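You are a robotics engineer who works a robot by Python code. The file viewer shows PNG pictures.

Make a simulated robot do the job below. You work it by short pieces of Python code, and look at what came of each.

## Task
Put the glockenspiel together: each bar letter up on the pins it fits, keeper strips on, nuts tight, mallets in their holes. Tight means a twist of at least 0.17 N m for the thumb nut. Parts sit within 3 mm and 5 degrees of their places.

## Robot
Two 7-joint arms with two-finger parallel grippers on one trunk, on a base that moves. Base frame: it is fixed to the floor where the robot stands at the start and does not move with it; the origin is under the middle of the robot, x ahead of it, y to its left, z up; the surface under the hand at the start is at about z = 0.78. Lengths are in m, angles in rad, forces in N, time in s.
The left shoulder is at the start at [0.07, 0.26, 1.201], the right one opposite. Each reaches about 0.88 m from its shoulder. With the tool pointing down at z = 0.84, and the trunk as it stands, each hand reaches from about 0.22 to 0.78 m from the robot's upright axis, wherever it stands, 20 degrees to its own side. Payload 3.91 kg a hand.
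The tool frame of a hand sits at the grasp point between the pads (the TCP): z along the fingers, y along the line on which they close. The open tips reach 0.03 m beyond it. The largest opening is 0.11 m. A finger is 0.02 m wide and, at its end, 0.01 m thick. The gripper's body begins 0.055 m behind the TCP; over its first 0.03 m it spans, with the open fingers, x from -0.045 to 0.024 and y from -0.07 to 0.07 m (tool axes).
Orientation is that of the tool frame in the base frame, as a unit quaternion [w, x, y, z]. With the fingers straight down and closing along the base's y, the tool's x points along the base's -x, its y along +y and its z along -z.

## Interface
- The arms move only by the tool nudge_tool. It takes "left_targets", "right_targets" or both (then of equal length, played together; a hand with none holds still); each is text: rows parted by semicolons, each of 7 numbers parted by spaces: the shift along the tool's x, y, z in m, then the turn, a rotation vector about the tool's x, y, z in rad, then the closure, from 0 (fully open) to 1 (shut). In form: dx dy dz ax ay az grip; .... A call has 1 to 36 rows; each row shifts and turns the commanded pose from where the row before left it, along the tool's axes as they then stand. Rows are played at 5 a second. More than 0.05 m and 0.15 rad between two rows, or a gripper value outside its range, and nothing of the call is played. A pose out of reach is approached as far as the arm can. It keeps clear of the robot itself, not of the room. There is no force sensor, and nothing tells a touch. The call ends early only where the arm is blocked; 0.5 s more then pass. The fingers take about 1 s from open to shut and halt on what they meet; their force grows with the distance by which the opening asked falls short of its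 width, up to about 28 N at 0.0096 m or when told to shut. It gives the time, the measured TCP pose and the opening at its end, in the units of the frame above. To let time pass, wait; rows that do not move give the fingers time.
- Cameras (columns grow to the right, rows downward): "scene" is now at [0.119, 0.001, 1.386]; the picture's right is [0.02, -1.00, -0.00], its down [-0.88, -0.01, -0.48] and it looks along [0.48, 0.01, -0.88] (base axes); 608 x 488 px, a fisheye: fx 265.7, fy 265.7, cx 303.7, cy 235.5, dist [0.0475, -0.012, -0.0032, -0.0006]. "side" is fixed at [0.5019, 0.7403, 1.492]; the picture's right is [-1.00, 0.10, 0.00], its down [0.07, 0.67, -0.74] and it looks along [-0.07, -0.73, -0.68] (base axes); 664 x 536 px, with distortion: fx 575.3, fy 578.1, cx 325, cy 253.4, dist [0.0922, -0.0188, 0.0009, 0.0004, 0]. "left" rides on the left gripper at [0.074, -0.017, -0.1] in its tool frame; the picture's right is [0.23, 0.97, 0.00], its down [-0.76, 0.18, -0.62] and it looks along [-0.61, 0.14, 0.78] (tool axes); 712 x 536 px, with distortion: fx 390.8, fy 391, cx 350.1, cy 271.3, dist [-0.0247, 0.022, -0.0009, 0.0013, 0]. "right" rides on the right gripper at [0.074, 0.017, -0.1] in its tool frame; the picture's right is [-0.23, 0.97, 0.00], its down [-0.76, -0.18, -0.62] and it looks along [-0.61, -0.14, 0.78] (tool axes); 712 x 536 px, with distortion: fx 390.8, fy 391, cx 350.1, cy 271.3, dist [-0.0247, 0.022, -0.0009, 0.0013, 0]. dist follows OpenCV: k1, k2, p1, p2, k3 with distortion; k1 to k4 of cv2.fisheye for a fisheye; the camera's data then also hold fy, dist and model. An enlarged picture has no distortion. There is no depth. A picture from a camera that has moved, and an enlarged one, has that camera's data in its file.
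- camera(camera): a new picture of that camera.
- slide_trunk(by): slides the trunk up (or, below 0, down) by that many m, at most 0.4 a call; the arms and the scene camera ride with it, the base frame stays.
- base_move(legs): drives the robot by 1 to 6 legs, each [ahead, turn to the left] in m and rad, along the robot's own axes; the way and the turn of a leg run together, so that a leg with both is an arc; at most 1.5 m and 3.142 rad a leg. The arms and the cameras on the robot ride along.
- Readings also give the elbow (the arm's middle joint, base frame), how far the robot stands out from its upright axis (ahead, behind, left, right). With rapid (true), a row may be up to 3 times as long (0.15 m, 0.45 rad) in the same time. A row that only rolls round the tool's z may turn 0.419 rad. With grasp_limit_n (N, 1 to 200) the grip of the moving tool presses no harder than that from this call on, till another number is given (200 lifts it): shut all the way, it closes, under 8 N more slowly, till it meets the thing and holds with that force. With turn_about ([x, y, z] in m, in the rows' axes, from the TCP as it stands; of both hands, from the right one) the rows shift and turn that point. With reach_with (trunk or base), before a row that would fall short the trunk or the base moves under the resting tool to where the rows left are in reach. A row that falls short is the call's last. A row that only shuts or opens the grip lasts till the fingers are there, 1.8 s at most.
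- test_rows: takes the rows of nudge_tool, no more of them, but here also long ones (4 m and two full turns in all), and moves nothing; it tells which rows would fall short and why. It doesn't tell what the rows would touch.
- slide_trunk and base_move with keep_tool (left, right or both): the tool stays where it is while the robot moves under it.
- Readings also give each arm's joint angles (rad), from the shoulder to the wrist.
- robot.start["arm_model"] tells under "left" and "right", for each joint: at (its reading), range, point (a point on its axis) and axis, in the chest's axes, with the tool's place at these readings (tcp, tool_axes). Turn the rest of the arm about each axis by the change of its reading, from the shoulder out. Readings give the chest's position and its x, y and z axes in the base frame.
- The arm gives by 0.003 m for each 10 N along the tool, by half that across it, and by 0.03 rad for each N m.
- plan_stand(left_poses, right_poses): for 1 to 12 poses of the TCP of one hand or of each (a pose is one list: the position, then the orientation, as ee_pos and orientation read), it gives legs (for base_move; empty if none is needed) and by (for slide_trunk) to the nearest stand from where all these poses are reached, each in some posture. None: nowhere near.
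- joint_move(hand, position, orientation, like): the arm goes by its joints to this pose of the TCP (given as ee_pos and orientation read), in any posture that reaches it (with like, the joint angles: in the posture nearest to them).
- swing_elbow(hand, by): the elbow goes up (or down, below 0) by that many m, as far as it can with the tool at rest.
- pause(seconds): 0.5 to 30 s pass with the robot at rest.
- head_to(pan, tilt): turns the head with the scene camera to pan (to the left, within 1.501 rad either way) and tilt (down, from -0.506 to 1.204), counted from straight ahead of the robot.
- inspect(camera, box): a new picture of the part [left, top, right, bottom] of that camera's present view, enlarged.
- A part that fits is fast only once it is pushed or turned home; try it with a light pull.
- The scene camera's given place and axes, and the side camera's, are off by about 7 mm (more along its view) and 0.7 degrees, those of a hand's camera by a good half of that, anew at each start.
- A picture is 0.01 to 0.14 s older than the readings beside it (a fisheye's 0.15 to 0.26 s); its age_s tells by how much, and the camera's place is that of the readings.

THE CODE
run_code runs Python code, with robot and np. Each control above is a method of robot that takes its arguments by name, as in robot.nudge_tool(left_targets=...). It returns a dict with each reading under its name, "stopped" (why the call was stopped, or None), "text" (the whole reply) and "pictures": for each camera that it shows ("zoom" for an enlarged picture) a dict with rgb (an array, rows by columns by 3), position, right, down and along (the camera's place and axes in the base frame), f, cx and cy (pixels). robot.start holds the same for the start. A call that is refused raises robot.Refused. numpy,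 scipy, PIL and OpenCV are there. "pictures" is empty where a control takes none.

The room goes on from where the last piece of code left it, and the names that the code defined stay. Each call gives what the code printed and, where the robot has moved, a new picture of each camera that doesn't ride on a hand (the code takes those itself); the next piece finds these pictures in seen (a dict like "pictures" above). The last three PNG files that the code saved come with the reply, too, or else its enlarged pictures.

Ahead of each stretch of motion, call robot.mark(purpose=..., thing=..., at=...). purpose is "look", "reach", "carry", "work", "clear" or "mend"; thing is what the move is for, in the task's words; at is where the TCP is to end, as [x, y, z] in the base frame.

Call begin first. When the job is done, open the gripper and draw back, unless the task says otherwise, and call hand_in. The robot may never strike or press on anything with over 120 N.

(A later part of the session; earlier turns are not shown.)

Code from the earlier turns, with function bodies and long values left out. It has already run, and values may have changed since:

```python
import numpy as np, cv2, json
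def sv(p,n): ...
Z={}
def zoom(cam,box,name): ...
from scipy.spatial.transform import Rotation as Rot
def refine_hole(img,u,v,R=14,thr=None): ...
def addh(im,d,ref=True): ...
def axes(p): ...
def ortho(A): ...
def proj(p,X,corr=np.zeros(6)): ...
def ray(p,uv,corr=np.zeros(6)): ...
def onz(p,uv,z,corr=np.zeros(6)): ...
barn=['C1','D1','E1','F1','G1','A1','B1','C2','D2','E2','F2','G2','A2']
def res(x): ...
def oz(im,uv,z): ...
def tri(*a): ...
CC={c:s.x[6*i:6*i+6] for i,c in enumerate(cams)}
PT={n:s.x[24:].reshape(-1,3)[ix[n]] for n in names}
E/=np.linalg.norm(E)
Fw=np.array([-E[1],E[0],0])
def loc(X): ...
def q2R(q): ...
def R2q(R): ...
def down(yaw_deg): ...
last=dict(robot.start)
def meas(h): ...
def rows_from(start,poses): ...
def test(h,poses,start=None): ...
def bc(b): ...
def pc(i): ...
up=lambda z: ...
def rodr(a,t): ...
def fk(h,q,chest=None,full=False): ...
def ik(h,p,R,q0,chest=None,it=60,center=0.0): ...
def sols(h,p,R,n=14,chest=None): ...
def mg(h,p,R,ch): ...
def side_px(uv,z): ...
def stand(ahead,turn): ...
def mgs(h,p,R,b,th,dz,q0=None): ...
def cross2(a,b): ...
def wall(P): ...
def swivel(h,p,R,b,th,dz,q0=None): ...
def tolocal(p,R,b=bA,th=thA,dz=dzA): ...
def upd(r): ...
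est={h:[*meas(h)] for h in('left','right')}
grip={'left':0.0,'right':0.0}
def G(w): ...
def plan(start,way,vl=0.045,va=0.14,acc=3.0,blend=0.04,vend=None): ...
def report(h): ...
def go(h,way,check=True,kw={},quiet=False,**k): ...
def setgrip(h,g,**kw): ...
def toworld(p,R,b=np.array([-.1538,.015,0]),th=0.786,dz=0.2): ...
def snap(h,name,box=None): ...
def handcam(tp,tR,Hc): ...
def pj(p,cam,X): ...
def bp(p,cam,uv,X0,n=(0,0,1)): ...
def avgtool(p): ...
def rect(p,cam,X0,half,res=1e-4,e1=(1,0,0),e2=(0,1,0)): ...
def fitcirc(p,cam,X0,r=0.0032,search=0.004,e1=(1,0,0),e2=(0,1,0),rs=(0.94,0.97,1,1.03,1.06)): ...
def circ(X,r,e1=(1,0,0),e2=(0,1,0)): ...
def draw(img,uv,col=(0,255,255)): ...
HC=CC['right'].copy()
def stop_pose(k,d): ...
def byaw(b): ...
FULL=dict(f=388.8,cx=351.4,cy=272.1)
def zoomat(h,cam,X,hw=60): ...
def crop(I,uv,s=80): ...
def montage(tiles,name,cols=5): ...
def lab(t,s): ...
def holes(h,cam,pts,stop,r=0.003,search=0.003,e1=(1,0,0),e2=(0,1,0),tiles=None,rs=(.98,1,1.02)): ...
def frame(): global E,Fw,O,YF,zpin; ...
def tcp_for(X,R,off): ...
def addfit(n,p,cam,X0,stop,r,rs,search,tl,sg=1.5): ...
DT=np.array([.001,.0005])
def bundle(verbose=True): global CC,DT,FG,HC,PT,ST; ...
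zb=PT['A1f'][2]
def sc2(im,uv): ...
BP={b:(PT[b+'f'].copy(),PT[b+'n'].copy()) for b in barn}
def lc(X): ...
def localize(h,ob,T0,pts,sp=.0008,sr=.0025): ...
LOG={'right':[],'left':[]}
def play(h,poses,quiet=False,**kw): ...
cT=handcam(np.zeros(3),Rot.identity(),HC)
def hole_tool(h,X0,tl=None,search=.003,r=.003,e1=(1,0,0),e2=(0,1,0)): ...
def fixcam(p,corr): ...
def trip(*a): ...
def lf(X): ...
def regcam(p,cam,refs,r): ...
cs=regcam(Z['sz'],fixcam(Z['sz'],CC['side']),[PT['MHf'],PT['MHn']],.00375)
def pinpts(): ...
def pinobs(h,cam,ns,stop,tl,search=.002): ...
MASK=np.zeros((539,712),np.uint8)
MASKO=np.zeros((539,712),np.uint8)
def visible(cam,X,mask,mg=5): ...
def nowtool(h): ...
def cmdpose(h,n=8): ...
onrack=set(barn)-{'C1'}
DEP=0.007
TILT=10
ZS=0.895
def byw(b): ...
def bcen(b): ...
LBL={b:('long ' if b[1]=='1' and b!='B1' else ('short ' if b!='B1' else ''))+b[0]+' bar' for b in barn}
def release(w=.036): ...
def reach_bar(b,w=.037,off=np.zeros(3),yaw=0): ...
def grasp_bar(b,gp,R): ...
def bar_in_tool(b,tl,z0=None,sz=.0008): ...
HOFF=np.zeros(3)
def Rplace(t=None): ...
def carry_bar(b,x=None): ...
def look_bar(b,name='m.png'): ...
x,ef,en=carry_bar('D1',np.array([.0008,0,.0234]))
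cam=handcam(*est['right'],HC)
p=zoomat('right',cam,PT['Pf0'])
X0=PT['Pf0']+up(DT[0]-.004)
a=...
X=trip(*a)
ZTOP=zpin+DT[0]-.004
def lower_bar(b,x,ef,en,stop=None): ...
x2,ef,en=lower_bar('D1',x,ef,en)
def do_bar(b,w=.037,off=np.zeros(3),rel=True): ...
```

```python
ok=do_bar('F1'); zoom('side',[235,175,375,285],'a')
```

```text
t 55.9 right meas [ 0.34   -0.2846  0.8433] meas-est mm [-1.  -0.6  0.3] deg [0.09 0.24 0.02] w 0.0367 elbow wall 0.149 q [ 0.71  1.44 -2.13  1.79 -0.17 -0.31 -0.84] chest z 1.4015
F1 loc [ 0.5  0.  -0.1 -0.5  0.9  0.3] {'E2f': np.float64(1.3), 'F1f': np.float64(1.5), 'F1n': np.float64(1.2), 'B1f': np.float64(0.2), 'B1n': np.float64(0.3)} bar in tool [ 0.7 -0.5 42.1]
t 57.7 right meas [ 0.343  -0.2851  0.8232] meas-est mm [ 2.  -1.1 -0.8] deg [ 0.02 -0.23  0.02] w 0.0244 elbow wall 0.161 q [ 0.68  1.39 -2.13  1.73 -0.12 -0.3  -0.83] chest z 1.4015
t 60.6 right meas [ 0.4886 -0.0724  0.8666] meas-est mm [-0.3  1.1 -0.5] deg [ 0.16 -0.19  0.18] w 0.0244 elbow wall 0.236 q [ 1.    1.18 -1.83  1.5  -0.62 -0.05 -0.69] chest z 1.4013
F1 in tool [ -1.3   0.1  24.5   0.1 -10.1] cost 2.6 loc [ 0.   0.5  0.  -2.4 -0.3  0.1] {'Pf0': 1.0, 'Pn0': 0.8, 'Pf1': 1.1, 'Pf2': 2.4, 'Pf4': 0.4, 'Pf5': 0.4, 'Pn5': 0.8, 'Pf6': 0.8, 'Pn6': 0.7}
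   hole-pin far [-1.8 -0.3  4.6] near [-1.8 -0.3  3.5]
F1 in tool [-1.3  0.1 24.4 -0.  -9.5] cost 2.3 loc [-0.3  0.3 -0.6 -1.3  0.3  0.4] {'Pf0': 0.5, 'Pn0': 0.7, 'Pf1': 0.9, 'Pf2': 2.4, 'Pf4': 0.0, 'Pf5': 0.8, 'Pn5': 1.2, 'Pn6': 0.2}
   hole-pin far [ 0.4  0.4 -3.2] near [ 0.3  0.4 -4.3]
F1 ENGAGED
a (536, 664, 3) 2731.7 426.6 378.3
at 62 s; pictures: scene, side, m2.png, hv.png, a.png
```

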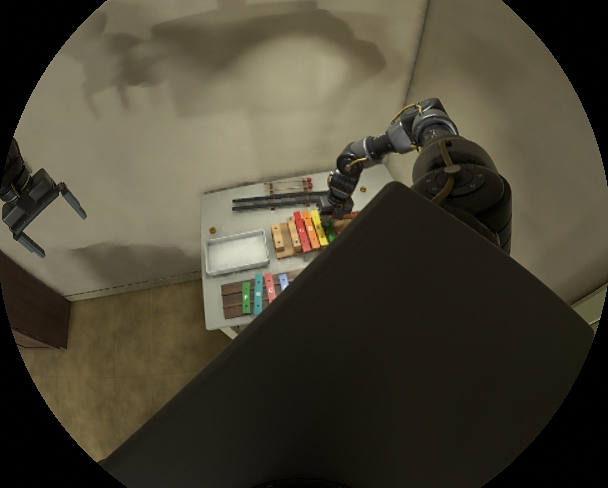

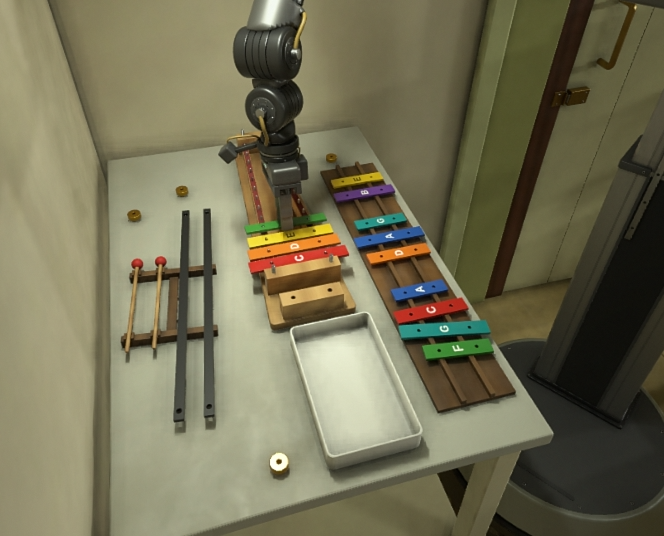

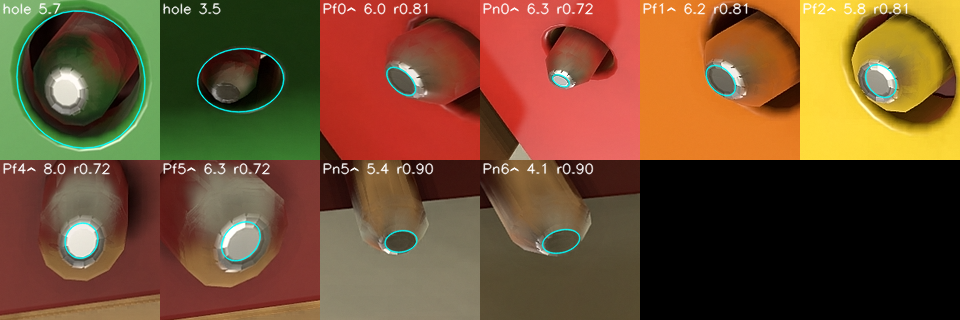

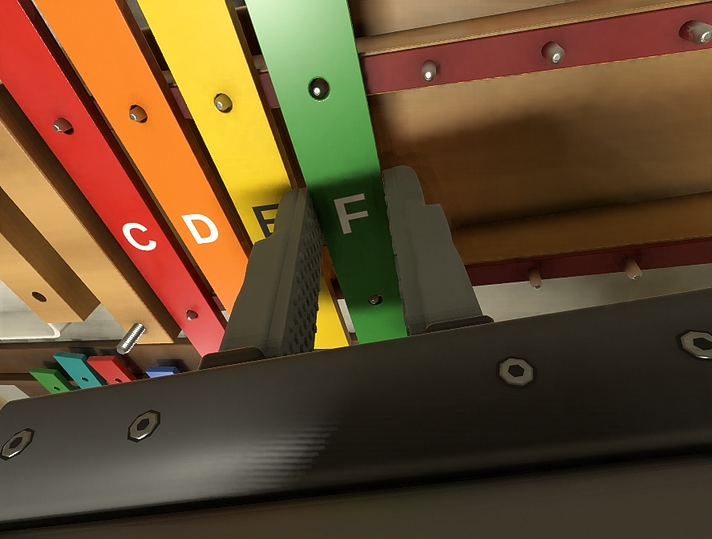

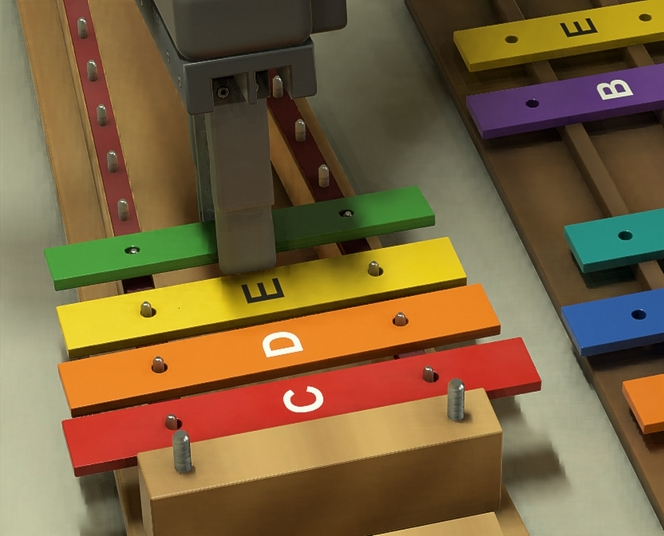

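```python
_plan=plan
def plan(start,way,**k):
    out=_plan(start,way,**k); lv=[start[2]]+[w[2] for w in way]; res_=[]; j=0
    for p,R,g in out:   # step the grip to its next level as soon as it starts to change
        while j<len(lv)-1 and abs(g-lv[j])>1e-6 and not(j>0 and min(lv[j-1],lv[j])-1e-9<=g<=max(lv[j-1],lv[j])+1e-9 and abs(lv[j]-lv[j-1])>1e-9 and abs(g-lv[j])<=abs((gprev if res_ else lv[0])-lv[j])+1e-9): j+=1
        res_.append((p,R,lv[j])); gprev=g
    res_[-1]=(res_[-1][0],res_[-1][1],lv[-1]); return res_
e=est['right']; print([round(x[2],2) for x in plan((*e,.6),[(e[0]+up(.05),e[1],.6),(e[0]+[.3,0,.05],e[1],.8),(e[0]+[.3,0,0],e[1],.8)])])
release(); gp,R,rs_=reach_bar('G1',w=.030)
```

```text
[0.6, 0.8, 0.8, 0.8, 0.8, 0.8, 0.8, 0.8, 0.8, 0.8, 0.8, 0.8]
t 65.6 right meas [0.2573 0.1702 0.8447] meas-est mm [ 2.3 -2.   1.7] deg [-0.11  0.23 -0.1 ] w 0.0304 elbow wall 0.499 q [ 1.03  0.44 -1.84  1.63 -1.09 -0.5   0.36] chest z 1.4017
G1 loc [ 0.3  0.4 -0.2  1.3  0.7  0.3] {'F2f': np.float64(0.5), 'A2n': np.float64(1.0), 'G1f': np.float64(1.2), 'G1n': np.float64(0.7), 'C2f': np.float64(2.2)} bar in tool [-1.6 -0.9 42.9]
at 66 s; pictures: scene, side, m.png, hv.png
```

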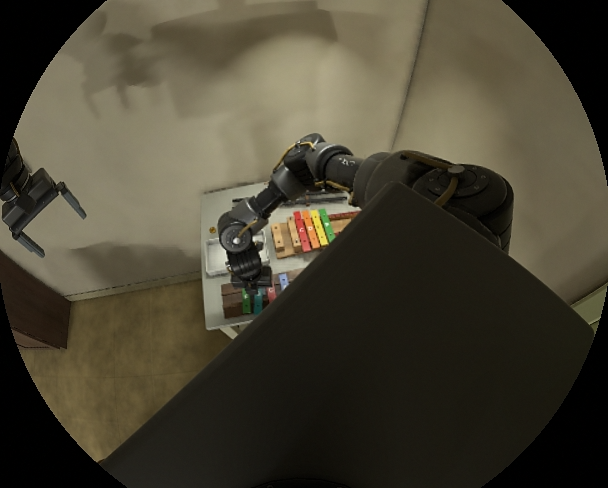

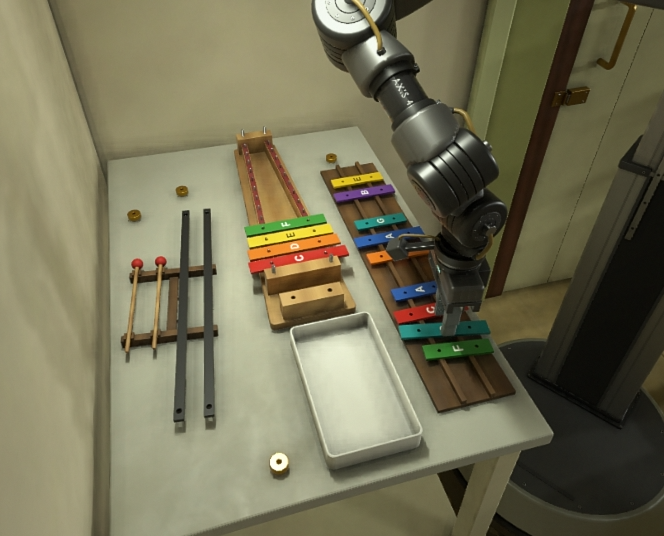

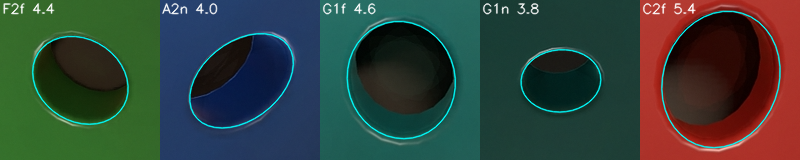

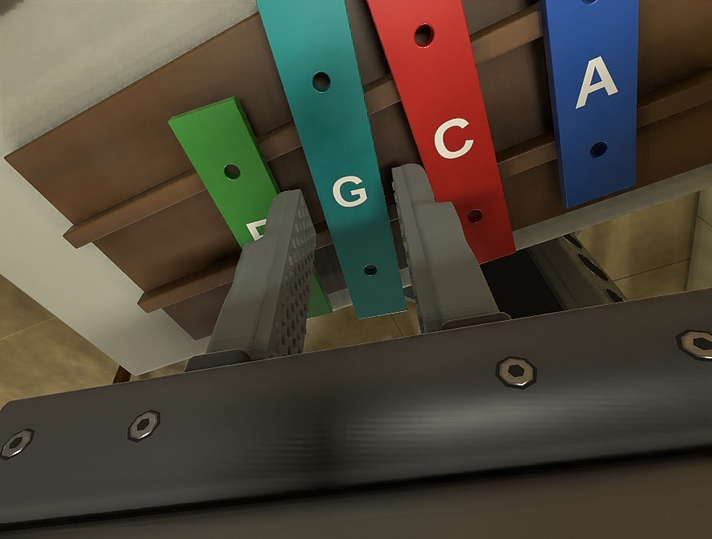

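```python
def plan(start,way,**k):
    lv=[start[2]]+[w[2] for w in way]
    out=_plan((start[0],start[1],0.0),[(w[0],w[1],float(i+1),*w[3:]) for i,w in enumerate(way)],**k)
    return [(p,R,lv[min(len(lv)-1,int(np.ceil(s-0.15)))] if j<len(out)-1 else lv[-1]) for j,(p,R,s) in enumerate(out)]
cam=handcam(*est['right'],HC); Pv=dict(FULL)
print('rails',[lf(bp(Pv,cam,q,[0,0,zb-.005])-bcen('C2'))[1] for q in [(64,236),(72,245),(138,297),(143,303)]])
def finish_bar(b,gp,R):
    grasp_bar(b,gp,R); x,_,cost=bar_in_tool(b,[])
    if cost>5 or abs(x[2]-(.03-DEP))>.002: print(x,cost); raise RuntimeError('odd grip')
    x,ef,en=carry_bar(b,x)
    if np.abs(np.r_[ef[:2],en[:2]]).max()>.004 or abs(ef[2]-.0065)>.003: raise RuntimeError('far off')
    x2,ef,en=lower_bar(b,x,ef,en)
    ok=np.abs(x2-x)[:3].max()<.0006 and abs(x2[4]-x[4])<.012 and np.abs(np.r_[ef[:2],en[:2]]).max()<.0013 and max(ef[2],en[2])<-.002
    print(b,'ENGAGED' if ok else 'CHECK'); return ok
HOFF=np.array([-.003,0,0]); ok=finish_bar('G1',gp+R.apply([.003,0,0]),R); HOFF=np.zeros(3); zoom('side',[235,170,375,280],'a')
```

```text
rails [np.float64(24.9), np.float64(20.1), np.float64(-15.6), np.float64(-19.7)]
t 67.3 right meas [0.2592 0.1725 0.824 ] meas-est mm [1.2 0.3 0. ] deg [-0.23 -0.34  0.02] w 0.0247 elbow wall 0.501 q [ 1.    0.42 -1.85  1.56 -1.04 -0.51  0.3 ] chest z 1.4017
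t 70.6 right meas [ 0.4965 -0.1058  0.8665] meas-est mm [-0.1 -2.1 -0.7] deg [-0.17 -0.53 -0.2 ] w 0.0247 elbow wall 0.221 q [ 0.99  1.23 -1.85  1.48 -0.59 -0.01 -0.74] chest z 1.3995
G1 in tool [-3.9  0.  22.9 -0.1  0.6] cost 0.0 loc [-0.   0.1  0.1 -1.2  0.   0.5] {'Pf1': 0.8, 'Pn1': 1.1, 'Pf2': 2.0, 'Pf3': 2.1, 'Pf5': 0.8, 'Pf6': 0.6, 'Pn6': 1.1, 'Pf7': 1.1, 'Pn7': 0.8}
   hole-pin far [ 1.6 -1.1  5.7] near [ 1.4 -1.1  5.2]
G1 in tool [-3.8  0.  22.8 -0.2  1.3] cost 0.0 loc [ 0.2  0.3  0.8 -0.5 -0.1  0.6] {'Pf1': 0.6, 'Pn1': 1.8, 'Pf2': 1.1, 'Pf3': 2.7, 'Pf5': 0.1, 'Pf6': 1.4, 'Pn6': 0.7, 'Pn7': 0.8}
   hole-pin far [-1.7  0.3  1.7] near [-1.9  0.3  1.3]
G1 CHECK
a (536, 664, 3) 2731.7 426.6 402.0
at 72 s; pictures: scene, side, m2.png, hv.png, a.png
```

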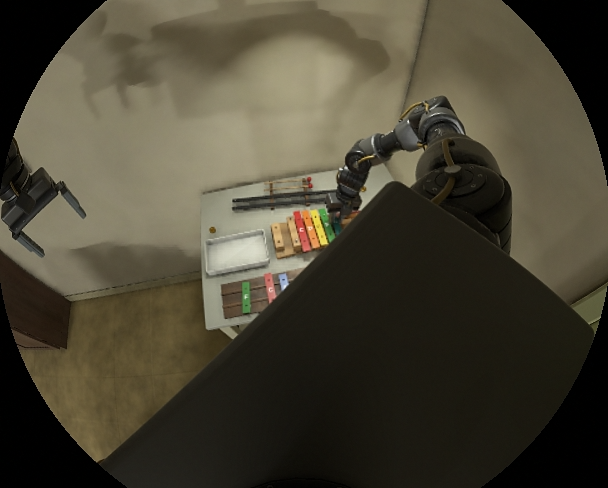

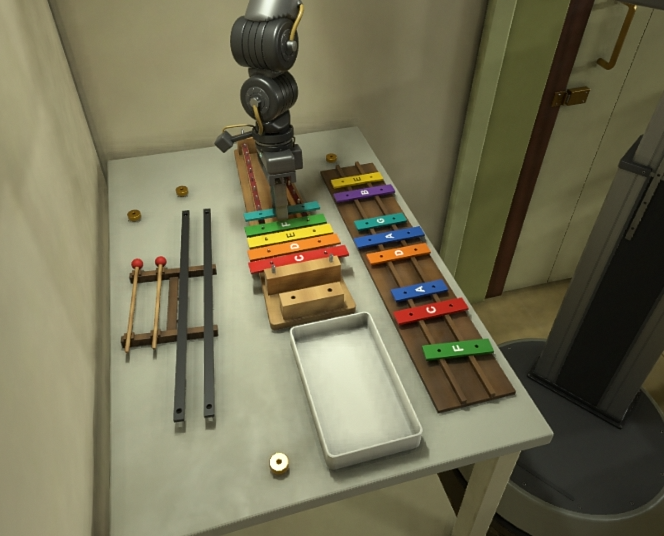

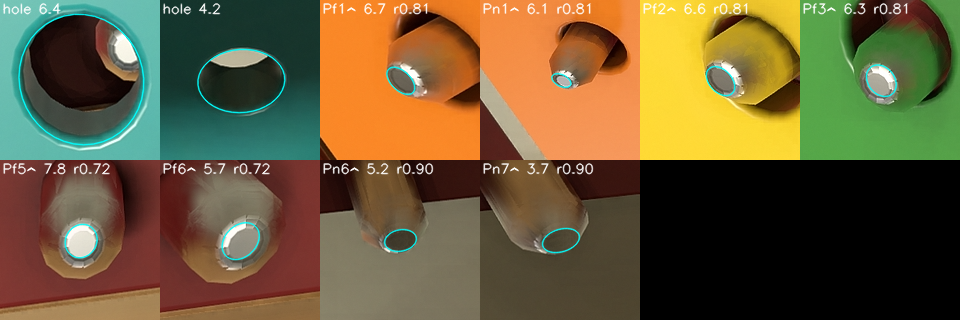

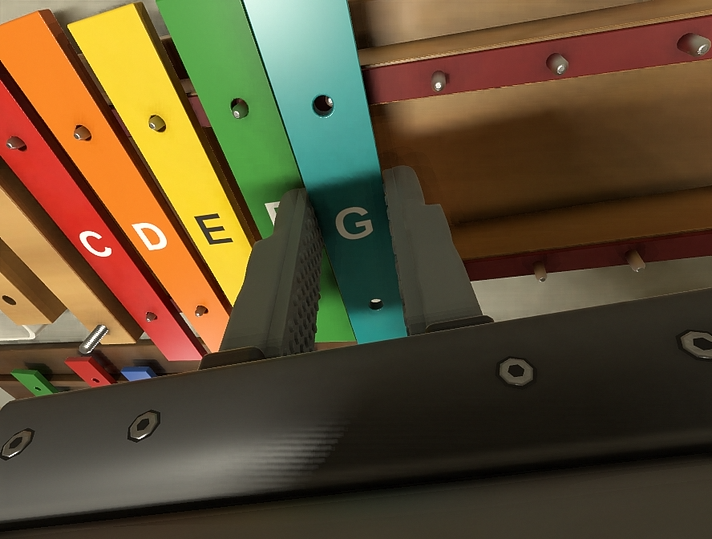

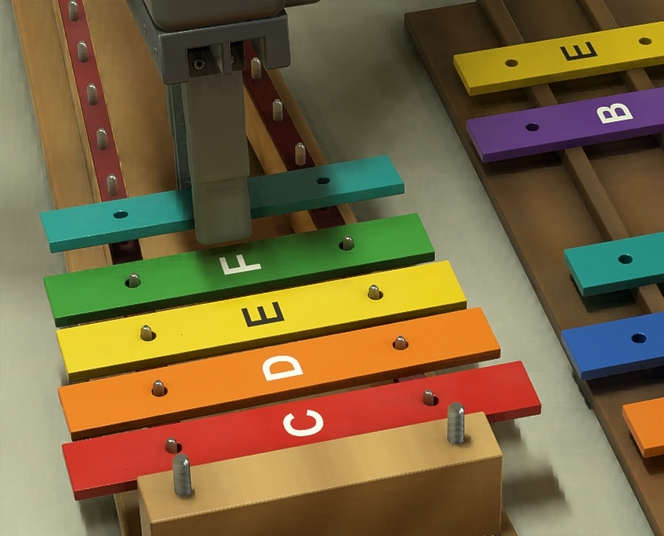

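```python
L=LOG['right']; Rw=Rot.from_rotvec(np.mean([(m*r.inv()).as_rotvec() for _,r,_,m in L],0)); D=np.array([(mp-Rw.apply(p)) for p,_,mp,_ in L]); tw=np.median(D,0)
for k,(l,d) in enumerate(zip(L,D)): print(k,l[2],lf(d-tw),np.round((l[3]*(Rw*l[1]).inv()).as_rotvec()*1e3,1))
```

```text
0 [0.3293 0.2506 0.8206] [ 0.5 -0.7 -0.5] [ 0.9 -1.   1.7]
1 [0.3296 0.2506 0.8205] [ 0.6 -0.4 -0.6] [ 0.9 -1.   1.7]
2 [0.3267 0.2642 0.8326] [-1.2  0.2 -0.5] [-1.2  0.9  1.7]
3 [0.5439 0.0345 0.8669] [ 0.7 -0.3  0.5] [ 2.8  1.3 -0.3]
4 [0.5454 0.0352 0.8511] [ 0.7  0.3 -0.2] [ 2.9 -0.7 -0.3]
5 [0.5434 0.0361 0.851 ] [-0.5 -1.6 -0.3] [ 2.8  1.3 -0.3]
6 [ 0.3168 -0.1435  0.8437] [-1.1  0.8 -0.5] [-4.7 -1.2 -4.8]
7 [ 0.3162 -0.1462  0.8253] [-0.7  0.5  0.3] [ 0.1  0.3 -0.4]
8 [ 0.3164 -0.1464  0.8252] [-0.4  0.7  0.2] [ 0.1  0.3 -0.4]
9 [ 0.3151 -0.1471  0.8361] [-0.  -0.7  1.1] [ 0.3 -1.7 -0.4]
10 [ 0.4747 -0.013   0.8693] [-1.2 -0.3 -0.4] [-1.4 -1.3 -3.9]
11 [ 0.476  -0.0121  0.8585] [-1.6 -0.7 -0.3] [-1.4 -1.3 -3.9]
12 [ 0.4767 -0.0143  0.859 ] [ 0.7 -0.4  0.2] [-3.5  0.4 -1.7]
13 [0.2837 0.0376 0.8452] [ 1.  -0.2  0.8] [ 1.3  0.3 -0.8]
14 [0.281  0.0403 0.8231] [-0.4 -1.6 -0.1] [ 3.6  4.9 -1.8]
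15 [0.2819 0.0405 0.8246] [-0.4 -0.7  1.4] [ 2.2 -1.3  0.2]
16 [ 0.4811 -0.0438  0.8681] [ 0.4 -0.4  0.8] [ 0.5 -0.5 -0.4]
17 [ 0.4821 -0.0427  0.8589] [-0.6  0.7  0. ] [-1.4 -1.3  1.6]
18 [ 0.4823 -0.0426  0.8586] [-0.6  0.9 -0.3] [0.4 0.8 1.8]
19 [ 0.34   -0.2846  0.8433] [ 0.2 -1.8  0.1] [-0.2  2.7  0.3]
20 [ 0.3428 -0.2849  0.8234] [ 1.5  0.4 -0.7] [1.6 0.  1.1]
21 [ 0.343  -0.2851  0.8232] [ 1.8  0.5 -0.9] [-0.4 -0.2  1.1]
22 [ 0.4886 -0.0724  0.8666] [-1.  -1.4 -1.3] [1.9 0.5 3.9]
23 [ 0.4907 -0.0736  0.8594] [-1.2  0.2  0.3] [1.9 0.7 2. ]
24 [ 0.491  -0.0737  0.8591] [-1.1  0.4 -0. ] [ 4.1 -1.2  1.8]
25 [0.2573 0.1702 0.8447] [1.8 0.2 1.7] [-1.   4.8  0.2]
26 [0.2589 0.1725 0.8241] [0.4 0.7 0.9] [-3.7 -0.4  1.9]
27 [0.2592 0.1725 0.824 ] [0.4 1.  0.8] [-3.7 -0.4  1.9]
28 [ 0.4965 -0.1058  0.8665] [ 2.4 -0.1 -1.3] [-2.6 -3.8 -1.9]
29 [ 0.4975 -0.1016  0.8625] [-0.1  0.5  3.2] [-2.8 -1.8 -1.7]
at 72 s; pictures: none, as the robot has not moved
```

```python
e=est['right']; robot.mark(purpose='mend',thing=LBL['G1'],at=list(e[0]-up(.005)))
c0=e[0]-up(.0043); est['right']=[c0,e[1]]
play('right',[(c0+up(.003),e[1],1.),(c0+up(.0055)+E*.0009,e[1],1.),(c0+up(.0055)+E*.0018-Fw*.0003,e[1],1.)])
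HOFF=np.array([-.003,0,0]); x,ef,en=look_bar('G1')
```

```text
t 72.6 right meas [ 0.4971 -0.1031  0.8651] meas-est mm [0.5 0.5 1.6] deg [ 0.09 -0.14 -0.04] w 0.0247 elbow wall 0.225 q [ 0.98  1.22 -1.85  1.48 -0.59 -0.01 -0.74] chest z 1.3991
G1 in tool [-3.8  0.  22.8 -0.2  1.3] cost 0.0 loc [ 0.  -0.4 -0.4 -1.8 -0.7  0.2] {'Pf1': 0.8, 'Pn1': 0.9, 'Pf2': 1.5, 'Pf3': 2.0, 'Pf5': 0.7, 'Pf6': 0.5, 'Pn6': 1.3, 'Pf7': 1.8, 'Pn7': 1.0}
   hole-pin far [-0.4 -0.2  3.7] near [-0.6 -0.2  3.2]
at 73 s; pictures: scene, side, m.png, hv.png
```

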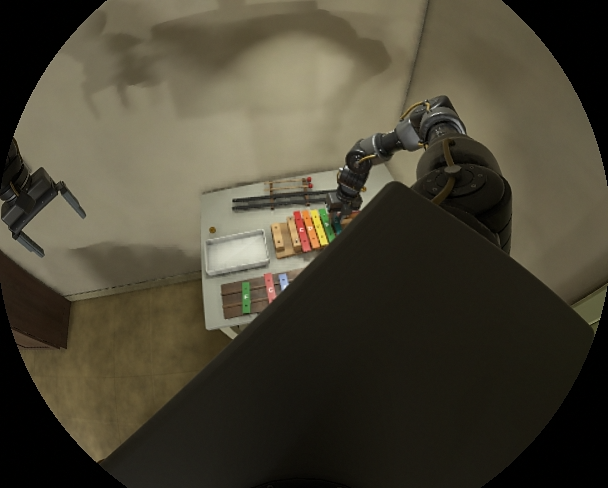

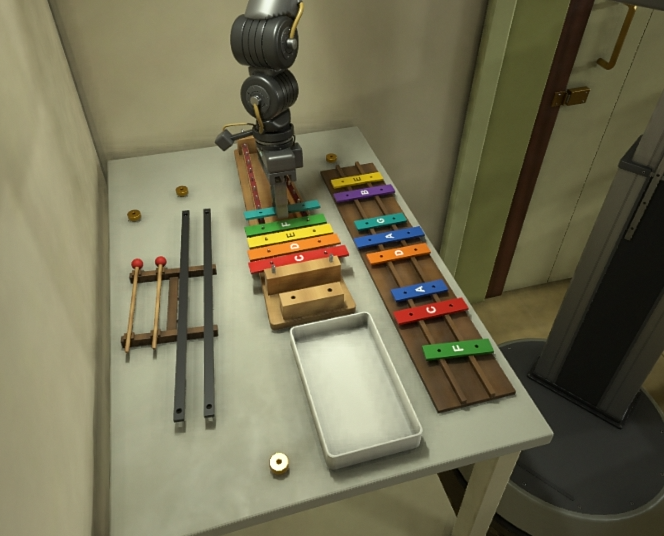

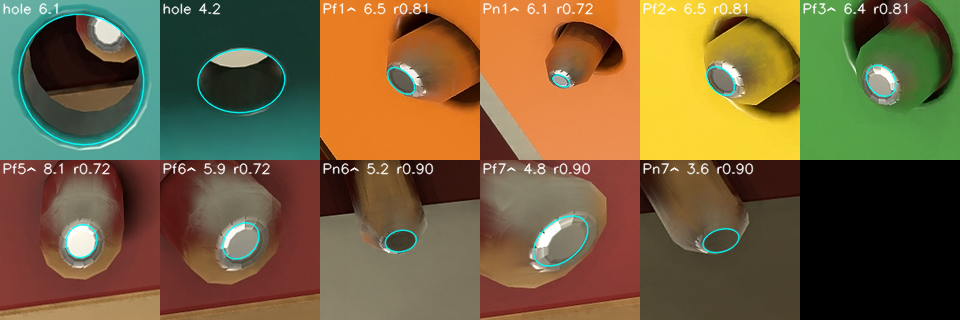

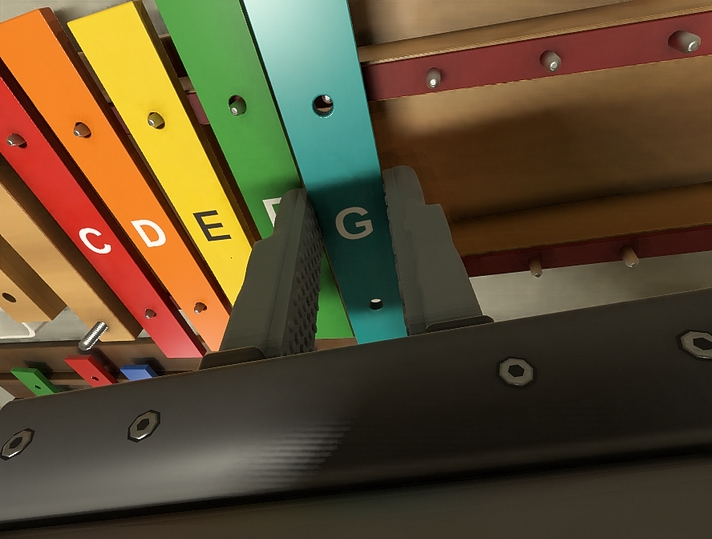

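```python
robot.mark(purpose='carry',thing=LBL['G1'],at=list(est['right'][0]-up(.006)))
x2,ef,en=lower_bar('G1',x,ef,en); HOFF=np.zeros(3)
def go_tail(h,way,tail=(.005,.0025,.001,0),**k):
    """as go, but the last few mm are a slow straight descent"""
    p,R,g=way[-1][:3]; poses=plan((*est[h],grip[h]),way[:-1]+[(p+up(.009),R,g)],**k)+[(p+up(t),R,g) for t in tail]
    t=robot.test_rows(**{h+'_targets':rows_from(est[h],poses if len(poses)<=36 else poses[1::2]+[poses[-1]])})['text']
    if 'every row' not in t: print(t); raise RuntimeError('reach')
    return play(h,poses)
def carry_bar(b,x):
    h='right'; i=barn.index(b); e=est[h]; R=Rplace(); ref=x[:3]+[0,0,.0037]
    hov=tcp_for(pc(i)+up(DT[0]+.0065),R,ref)
    robot.mark(purpose='carry',thing=LBL[b],at=list(hov-up(.01)))
    go_tail(h,[(np.r_[e[0][:2],ZS+.003],e[1],1.0,.035),(np.r_[hov[:2],ZS+.003],R,1.0,.02),(hov,R,1.0)],vl=.04,acc=3.5)
    if last['right_grip_width']<.022: raise RuntimeError('lost bar')
    return look_bar(b)
def finish_bar(b,gp,R):
    grasp_bar(b,gp,R); x,_,cost=bar_in_tool(b,[])
    if cost>5 or abs(x[2]-(.03-DEP))>.002: print(x,cost); raise RuntimeError('odd grip')
    x,ef,en=carry_bar(b,x); m=(ef+en)/2
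    if np.abs(np.r_[ef[:2],en[:2]]).max()>.004 or abs(ef[2]-.0065)>.003: raise RuntimeError('far off')
    if np.hypot(*m[:2])>.0012:
        e=est['right']; q=e[0]-m+up(.003); play('right',[((e[0]+q)/2-m*[.3,.3,0],e[1],1.),(q,e[1],1.)],quiet=True); x,ef,en=look_bar(b)
    x2,ef,en=lower_bar(b,x,ef,en)
    ok=np.abs(x2-x)[:3].max()<.0006 and abs(x2[4]-x[4])<.012 and np.abs(np.r_[ef[:2],en[:2]]).max()<.0013 and max(ef[2],en[2])<-.002
    print(b,'ENGAGED' if ok else 'CHECK'); return ok
def do_bar(b,w=.037):
    release(); gp,R,rs_=reach_bar(b,w)
    if np.median(rs_)>1.8: raise RuntimeError('poor fix')
    return finish_bar(b,gp,R)
```

```text
G1 in tool [-3.8  0.1 22.7  1.   1.9] cost 0.1 loc [-0.8 -0.2 -0.1 -0.5 -0.6 -0.6] {'Pf1': 0.7, 'Pn1': 1.5, 'Pf2': 1.2, 'Pf3': 2.5, 'Pf5': 0.2, 'Pf6': 1.2, 'Pn6': 0.6, 'Pn7': 0.6}
   hole-pin far [ 0.5  0.6 -3.1] near [ 0.2  0.6 -3.5]
at 73 s; pictures: scene, side, m2.png, hv.png
```

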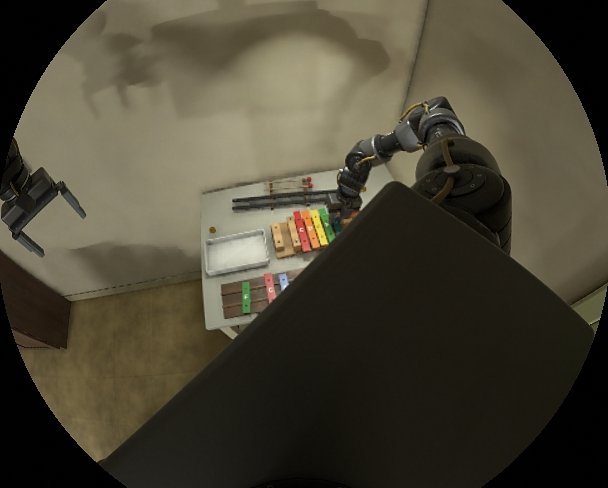

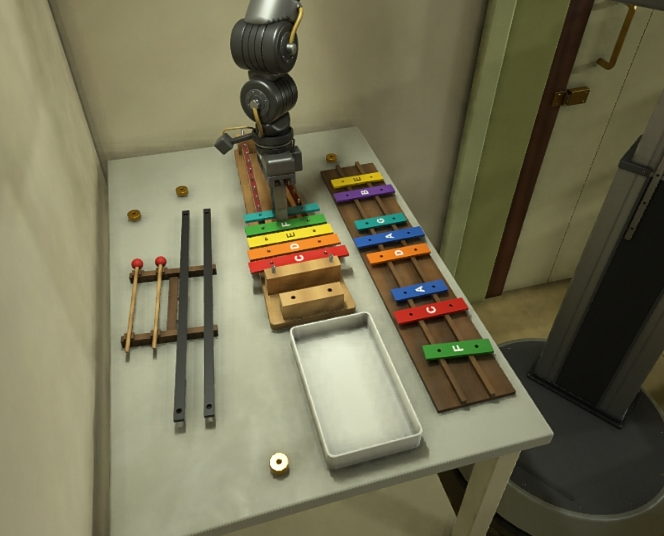

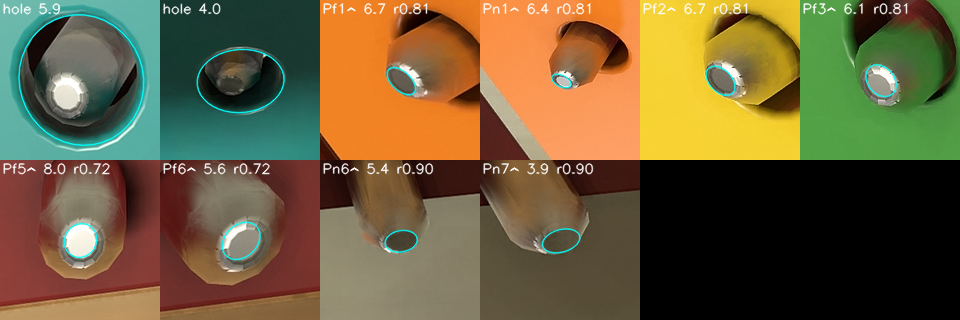

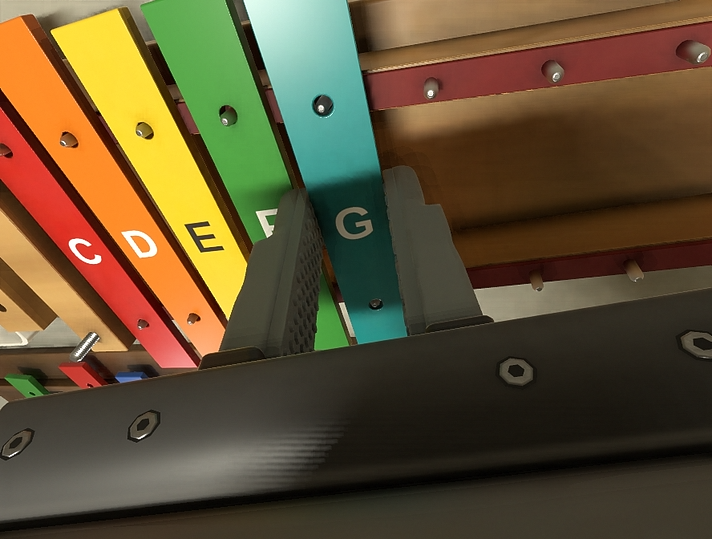

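```python
ok=do_bar('A1')
if ok: ok=do_bar('B1')
zoom('side',[225,155,365,275],'a')
```

```text
t 76.4 right meas [ 0.3002 -0.0515  0.8437] meas-est mm [0.9 1.4 0.7] deg [-0.   -0.    0.03] w 0.0363 elbow wall 0.281 q [ 0.89  1.01 -1.93  1.96 -0.74 -0.64 -0.24] chest z 1.4006
A1 loc [-0.3  0.1  0.3  0.2  1.9 -0.6] {'G2f': np.float64(0.4), 'D2f': np.float64(0.4), 'A1f': np.float64(1.0), 'A1n': np.float64(0.9)} bar in tool [-0.1  0.7 42.2]
t 78.1 right meas [ 0.2988 -0.0534  0.825 ] meas-est mm [-0.5 -0.5  1. ] deg [0.1  0.12 0.03] w 0.0247 elbow wall 0.284 q [ 0.85  0.99 -1.93  1.9  -0.69 -0.64 -0.28] chest z 1.4006
t 81.5 right meas [ 0.4986 -0.1366  0.8683] meas-est mm [ 0.6 -1.6  0. ] deg [-0.09  0.01  0.32] w 0.0 elbow wall 0.207 q [ 0.98  1.28 -1.87  1.47 -0.56  0.04 -0.79] chest z 1.3998
Traceback (most recent call last):
  File "code51", line 1, in <module>
    ok=do_bar('A1')
  File "code50", line 30, in do_bar
    return finish_bar(b,gp,R)
  File "code50", line 20, in finish_bar
    x,ef,en=carry_bar(b,x); m=(ef+en)/2
            ~~~~~~~~~^^^^^
  File "code50", line 15, in carry_bar
    if last['right_grip_width']<.022: raise RuntimeError('lost bar')
                                      ^^^^^^^^^^^^^^^^^^^^^^^^^^^^^^
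RuntimeError: lost bar
at 82 s; pictures: scene, side, m.png, hv.png
```

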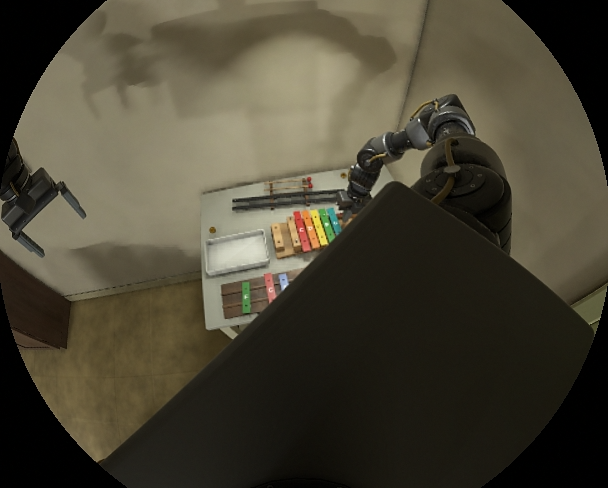

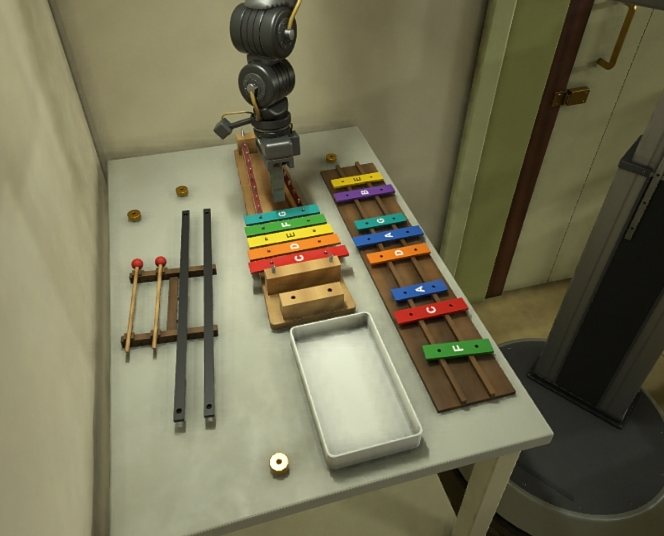

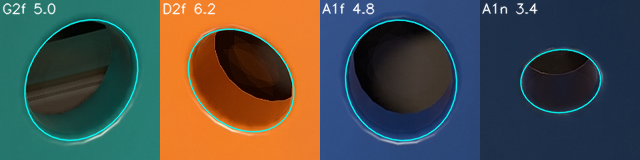

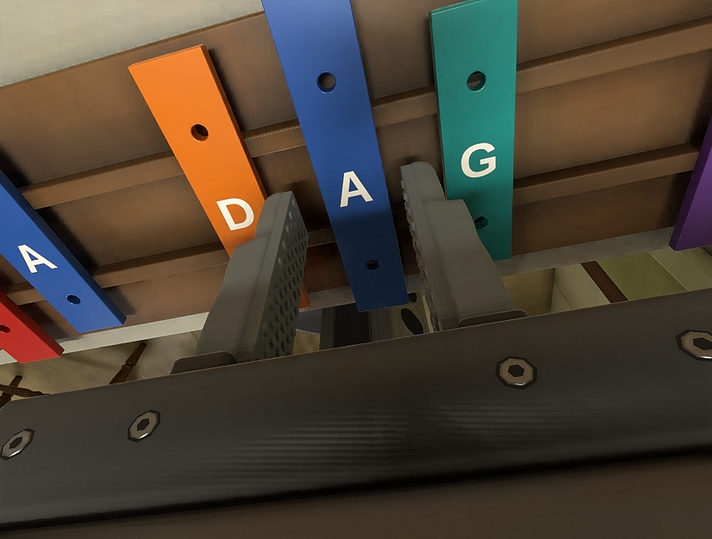

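```python
pz=zoom('side',[340,200,440,280],'m1'); cs_=fixcam(pz,CC['side'])
for b in ['G2','A1','D2']:
    r_=[fitcirc(pz,cs_,X,r=.003,search=.006,rs=(1,)) for X in BP[b]]; print(b,[lf(r[0]-X) for r,X in zip(r_,BP[b])],[r[2] for r in r_])
    if b=='A1': A1new=(r_[0][0],r_[1][0])
ims=sorted([k for k in Z if k[0]=='z'],key=lambda k:int(k[1:]))[-3:]
snap('right','a',[280,130,460,265])
```

```text
m1 (536, 664, 3) 3836.7 -100.0 357.0
G2 [array([-0.2, -0.2,  0. ]), array([-0.3, -0.1,  0. ])] [np.float32(4.7689757), np.float32(4.5228972)]
A1 [array([2.7, 0.6, 0. ]), array([2.7, 0.6, 0. ])] [np.float32(4.5654354), np.float32(4.2517934)]
D2 [array([-0.2, -0.2,  0. ]), array([-0.2, -0.1,  0. ])] [np.float32(5.225185), np.float32(4.91001)]
at 82 s; pictures: m1.png, a.png
```

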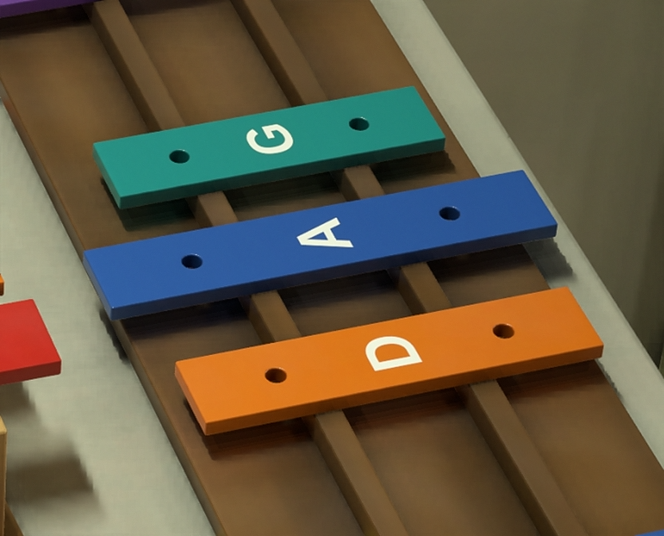

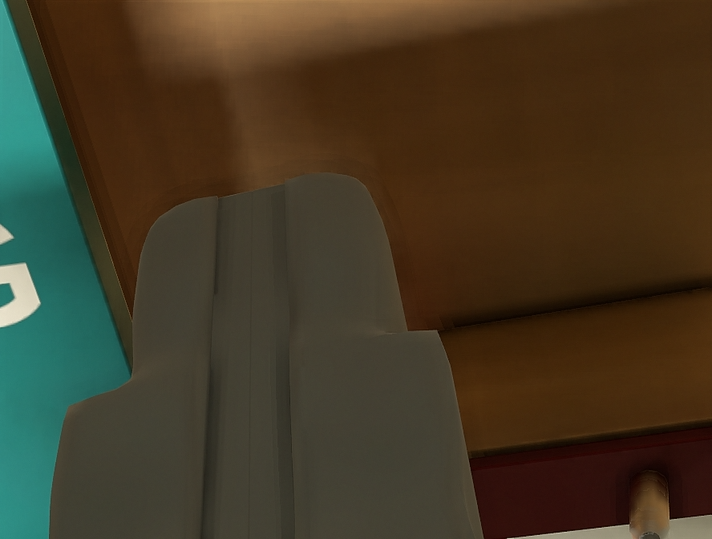

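```python
BP['A1']=tuple(X+.0002*E+.00015*Fw for X in A1new); onrack.add('A1'); DEP=.0085; TILT=13
def carry_bar(b,x):
    h='right'; i=barn.index(b); e=est[h]; R=Rplace(); ref=x[:3]+[0,0,.0037]
    hov=tcp_for(pc(i)+up(DT[0]+.0068),R,ref)
    robot.mark(purpose='carry',thing=LBL[b],at=list(hov-up(.01)))
    go_tail(h,[(np.r_[e[0][:2],ZS],e[1],1.0,.03),(np.r_[hov[:2],ZS],R,1.0,.02),(hov,R,1.0)],vl=.035,acc=5)
    if last['right_grip_width']<.022: raise RuntimeError('lost bar')
    return look_bar(b)
_mark=robot.mark
e=est['right']; est['right']=[*meas('right')]; grip['right']=1.0
def reach_bar(b,w=.037,off=np.zeros(3),yaw=0,purpose='reach'):
    h='right'; e=est[h]; gp=bcen(b)+up(.03-DEP)+off; R=down(byw(b)+yaw)
    robot.mark(purpose=purpose,thing=LBL[b],at=list(gp))
    z=max(ZS,e[0][2]+.025)
    go(h,[(np.r_[e[0][:2],z],e[1],grip[h],.025),(np.r_[gp[:2],ZS-.005],R,G(w),.035),(gp+up(.02),R,G(w))],vl=.045,acc=4)
    p,T=nowtool(h); cam=handcam(*T,HC); tl=[]
    pts={k+s:BP[k][j] for k in onrack for j,s in enumerate('fn') if visible(cam,BP[k][j],MASKO) and np.linalg.norm(bcen(k)-bcen(b))<.11}
    ob=holes(h,cam,pts,'x',tiles=tl,search=.0025); T,d,rs_=localize(h,ob,T,pts); est[h]=[*T]
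    print(b,'loc',np.round(d*1e3,1),dict(zip(pts,rs_.tolist())),'bar in tool',np.round(T[1].inv().apply(bcen(b)-T[0])*1e3,1))
    montage(tl,'m.png',6); sv(p,'hv.png'); return gp,R,rs_
def grasp_bar(b,gp,R):
    h='right'; e=est[h]
    go(h,[(np.r_[gp[:2],e[0][2]-.008],R,grip[h],.004),(gp,R,grip[h])],vl=.015,acc=2,quiet=True); play(h,[(gp,R,1.0),(gp,R,1.0)]); onrack.discard(b)
    print('  gripped',np.round(bar_in_tool(b,[])[0]*1e3,1))
gp,R,rs_=reach_bar('A1',purpose='mend'); ok=finish_bar('A1',gp,R); zoom('side',[225,155,365,275],'a')
```

```text
t 84.2 right meas [ 0.3016 -0.0544  0.8438] meas-est mm [1.  1.2 1.3] deg [ 0.22  0.13 -0.2 ] w 0.0373 elbow wall 0.277 q [ 0.88  1.02 -1.92  1.96 -0.73 -0.64 -0.25] chest z 1.4021
A1 loc [-0.8  0.2  0.3  0.5  2.2  0.9] {'G2f': 0.5, 'D2f': 0.7, 'A1f': 0.9, 'A1n': 0.9} bar in tool [ 0.3  1.1 43.1]
t 86.2 right meas [ 0.3006 -0.0553  0.8222] meas-est mm [ 0.   0.3 -0.3] deg [-0.08 -0.35  0.03] w 0.0245 elbow wall 0.287 q [ 0.84  0.99 -1.93  1.89 -0.68 -0.64 -0.3 ] chest z 1.4021
  gripped [-1.   0.1 21.  -3.   3.3]
t 90.1 right meas [ 0.5    -0.1352  0.8671] meas-est mm [0.4 0.3 1.5] deg [-0.17 -0.44 -0.28] w 0.0244 elbow wall 0.206 q [ 0.94  1.28 -1.86  1.45 -0.5   0.08 -0.8 ] chest z 1.401
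A1 in tool [-1.1  0.1 21.2 -1.6  2. ] cost 0.1 loc [-0.4  0.2 -0.4 -0.9 -0.5  1.3] {'Pf2': 1.8, 'Pn2': 0.1, 'Pf3': 1.2, 'Pf4': 1.3, 'Pf6': 0.7, 'Pf7': 0.6, 'Pn7': 1.0, 'Pn8': 0.2}
   hole-pin far [-0.3 -0.4  6.8] near [-0.3 -0.4  6.4]
A1 in tool [-1.1  0.  21.1 -1.7  2.6] cost 0.2 loc [ 0.1  0.4 -0.1 -0.1 -1.1  0.5] {'Pf2': 1.9, 'Pn2': 0.9, 'Pf3': 1.2, 'Pf4': 1.7, 'Pf6': 0.5, 'Pf7': 0.8, 'Pn7': 1.4, 'Pn8': 0.2}
   hole-pin far [ 0.7 -0.  -1.5] near [ 0.6 -0.  -2. ]
A1 CHECK
a (536, 664, 3) 2589.1 466.5 439.5
at 91 s; pictures: scene, side, m2.png, hv.png, a.png
```

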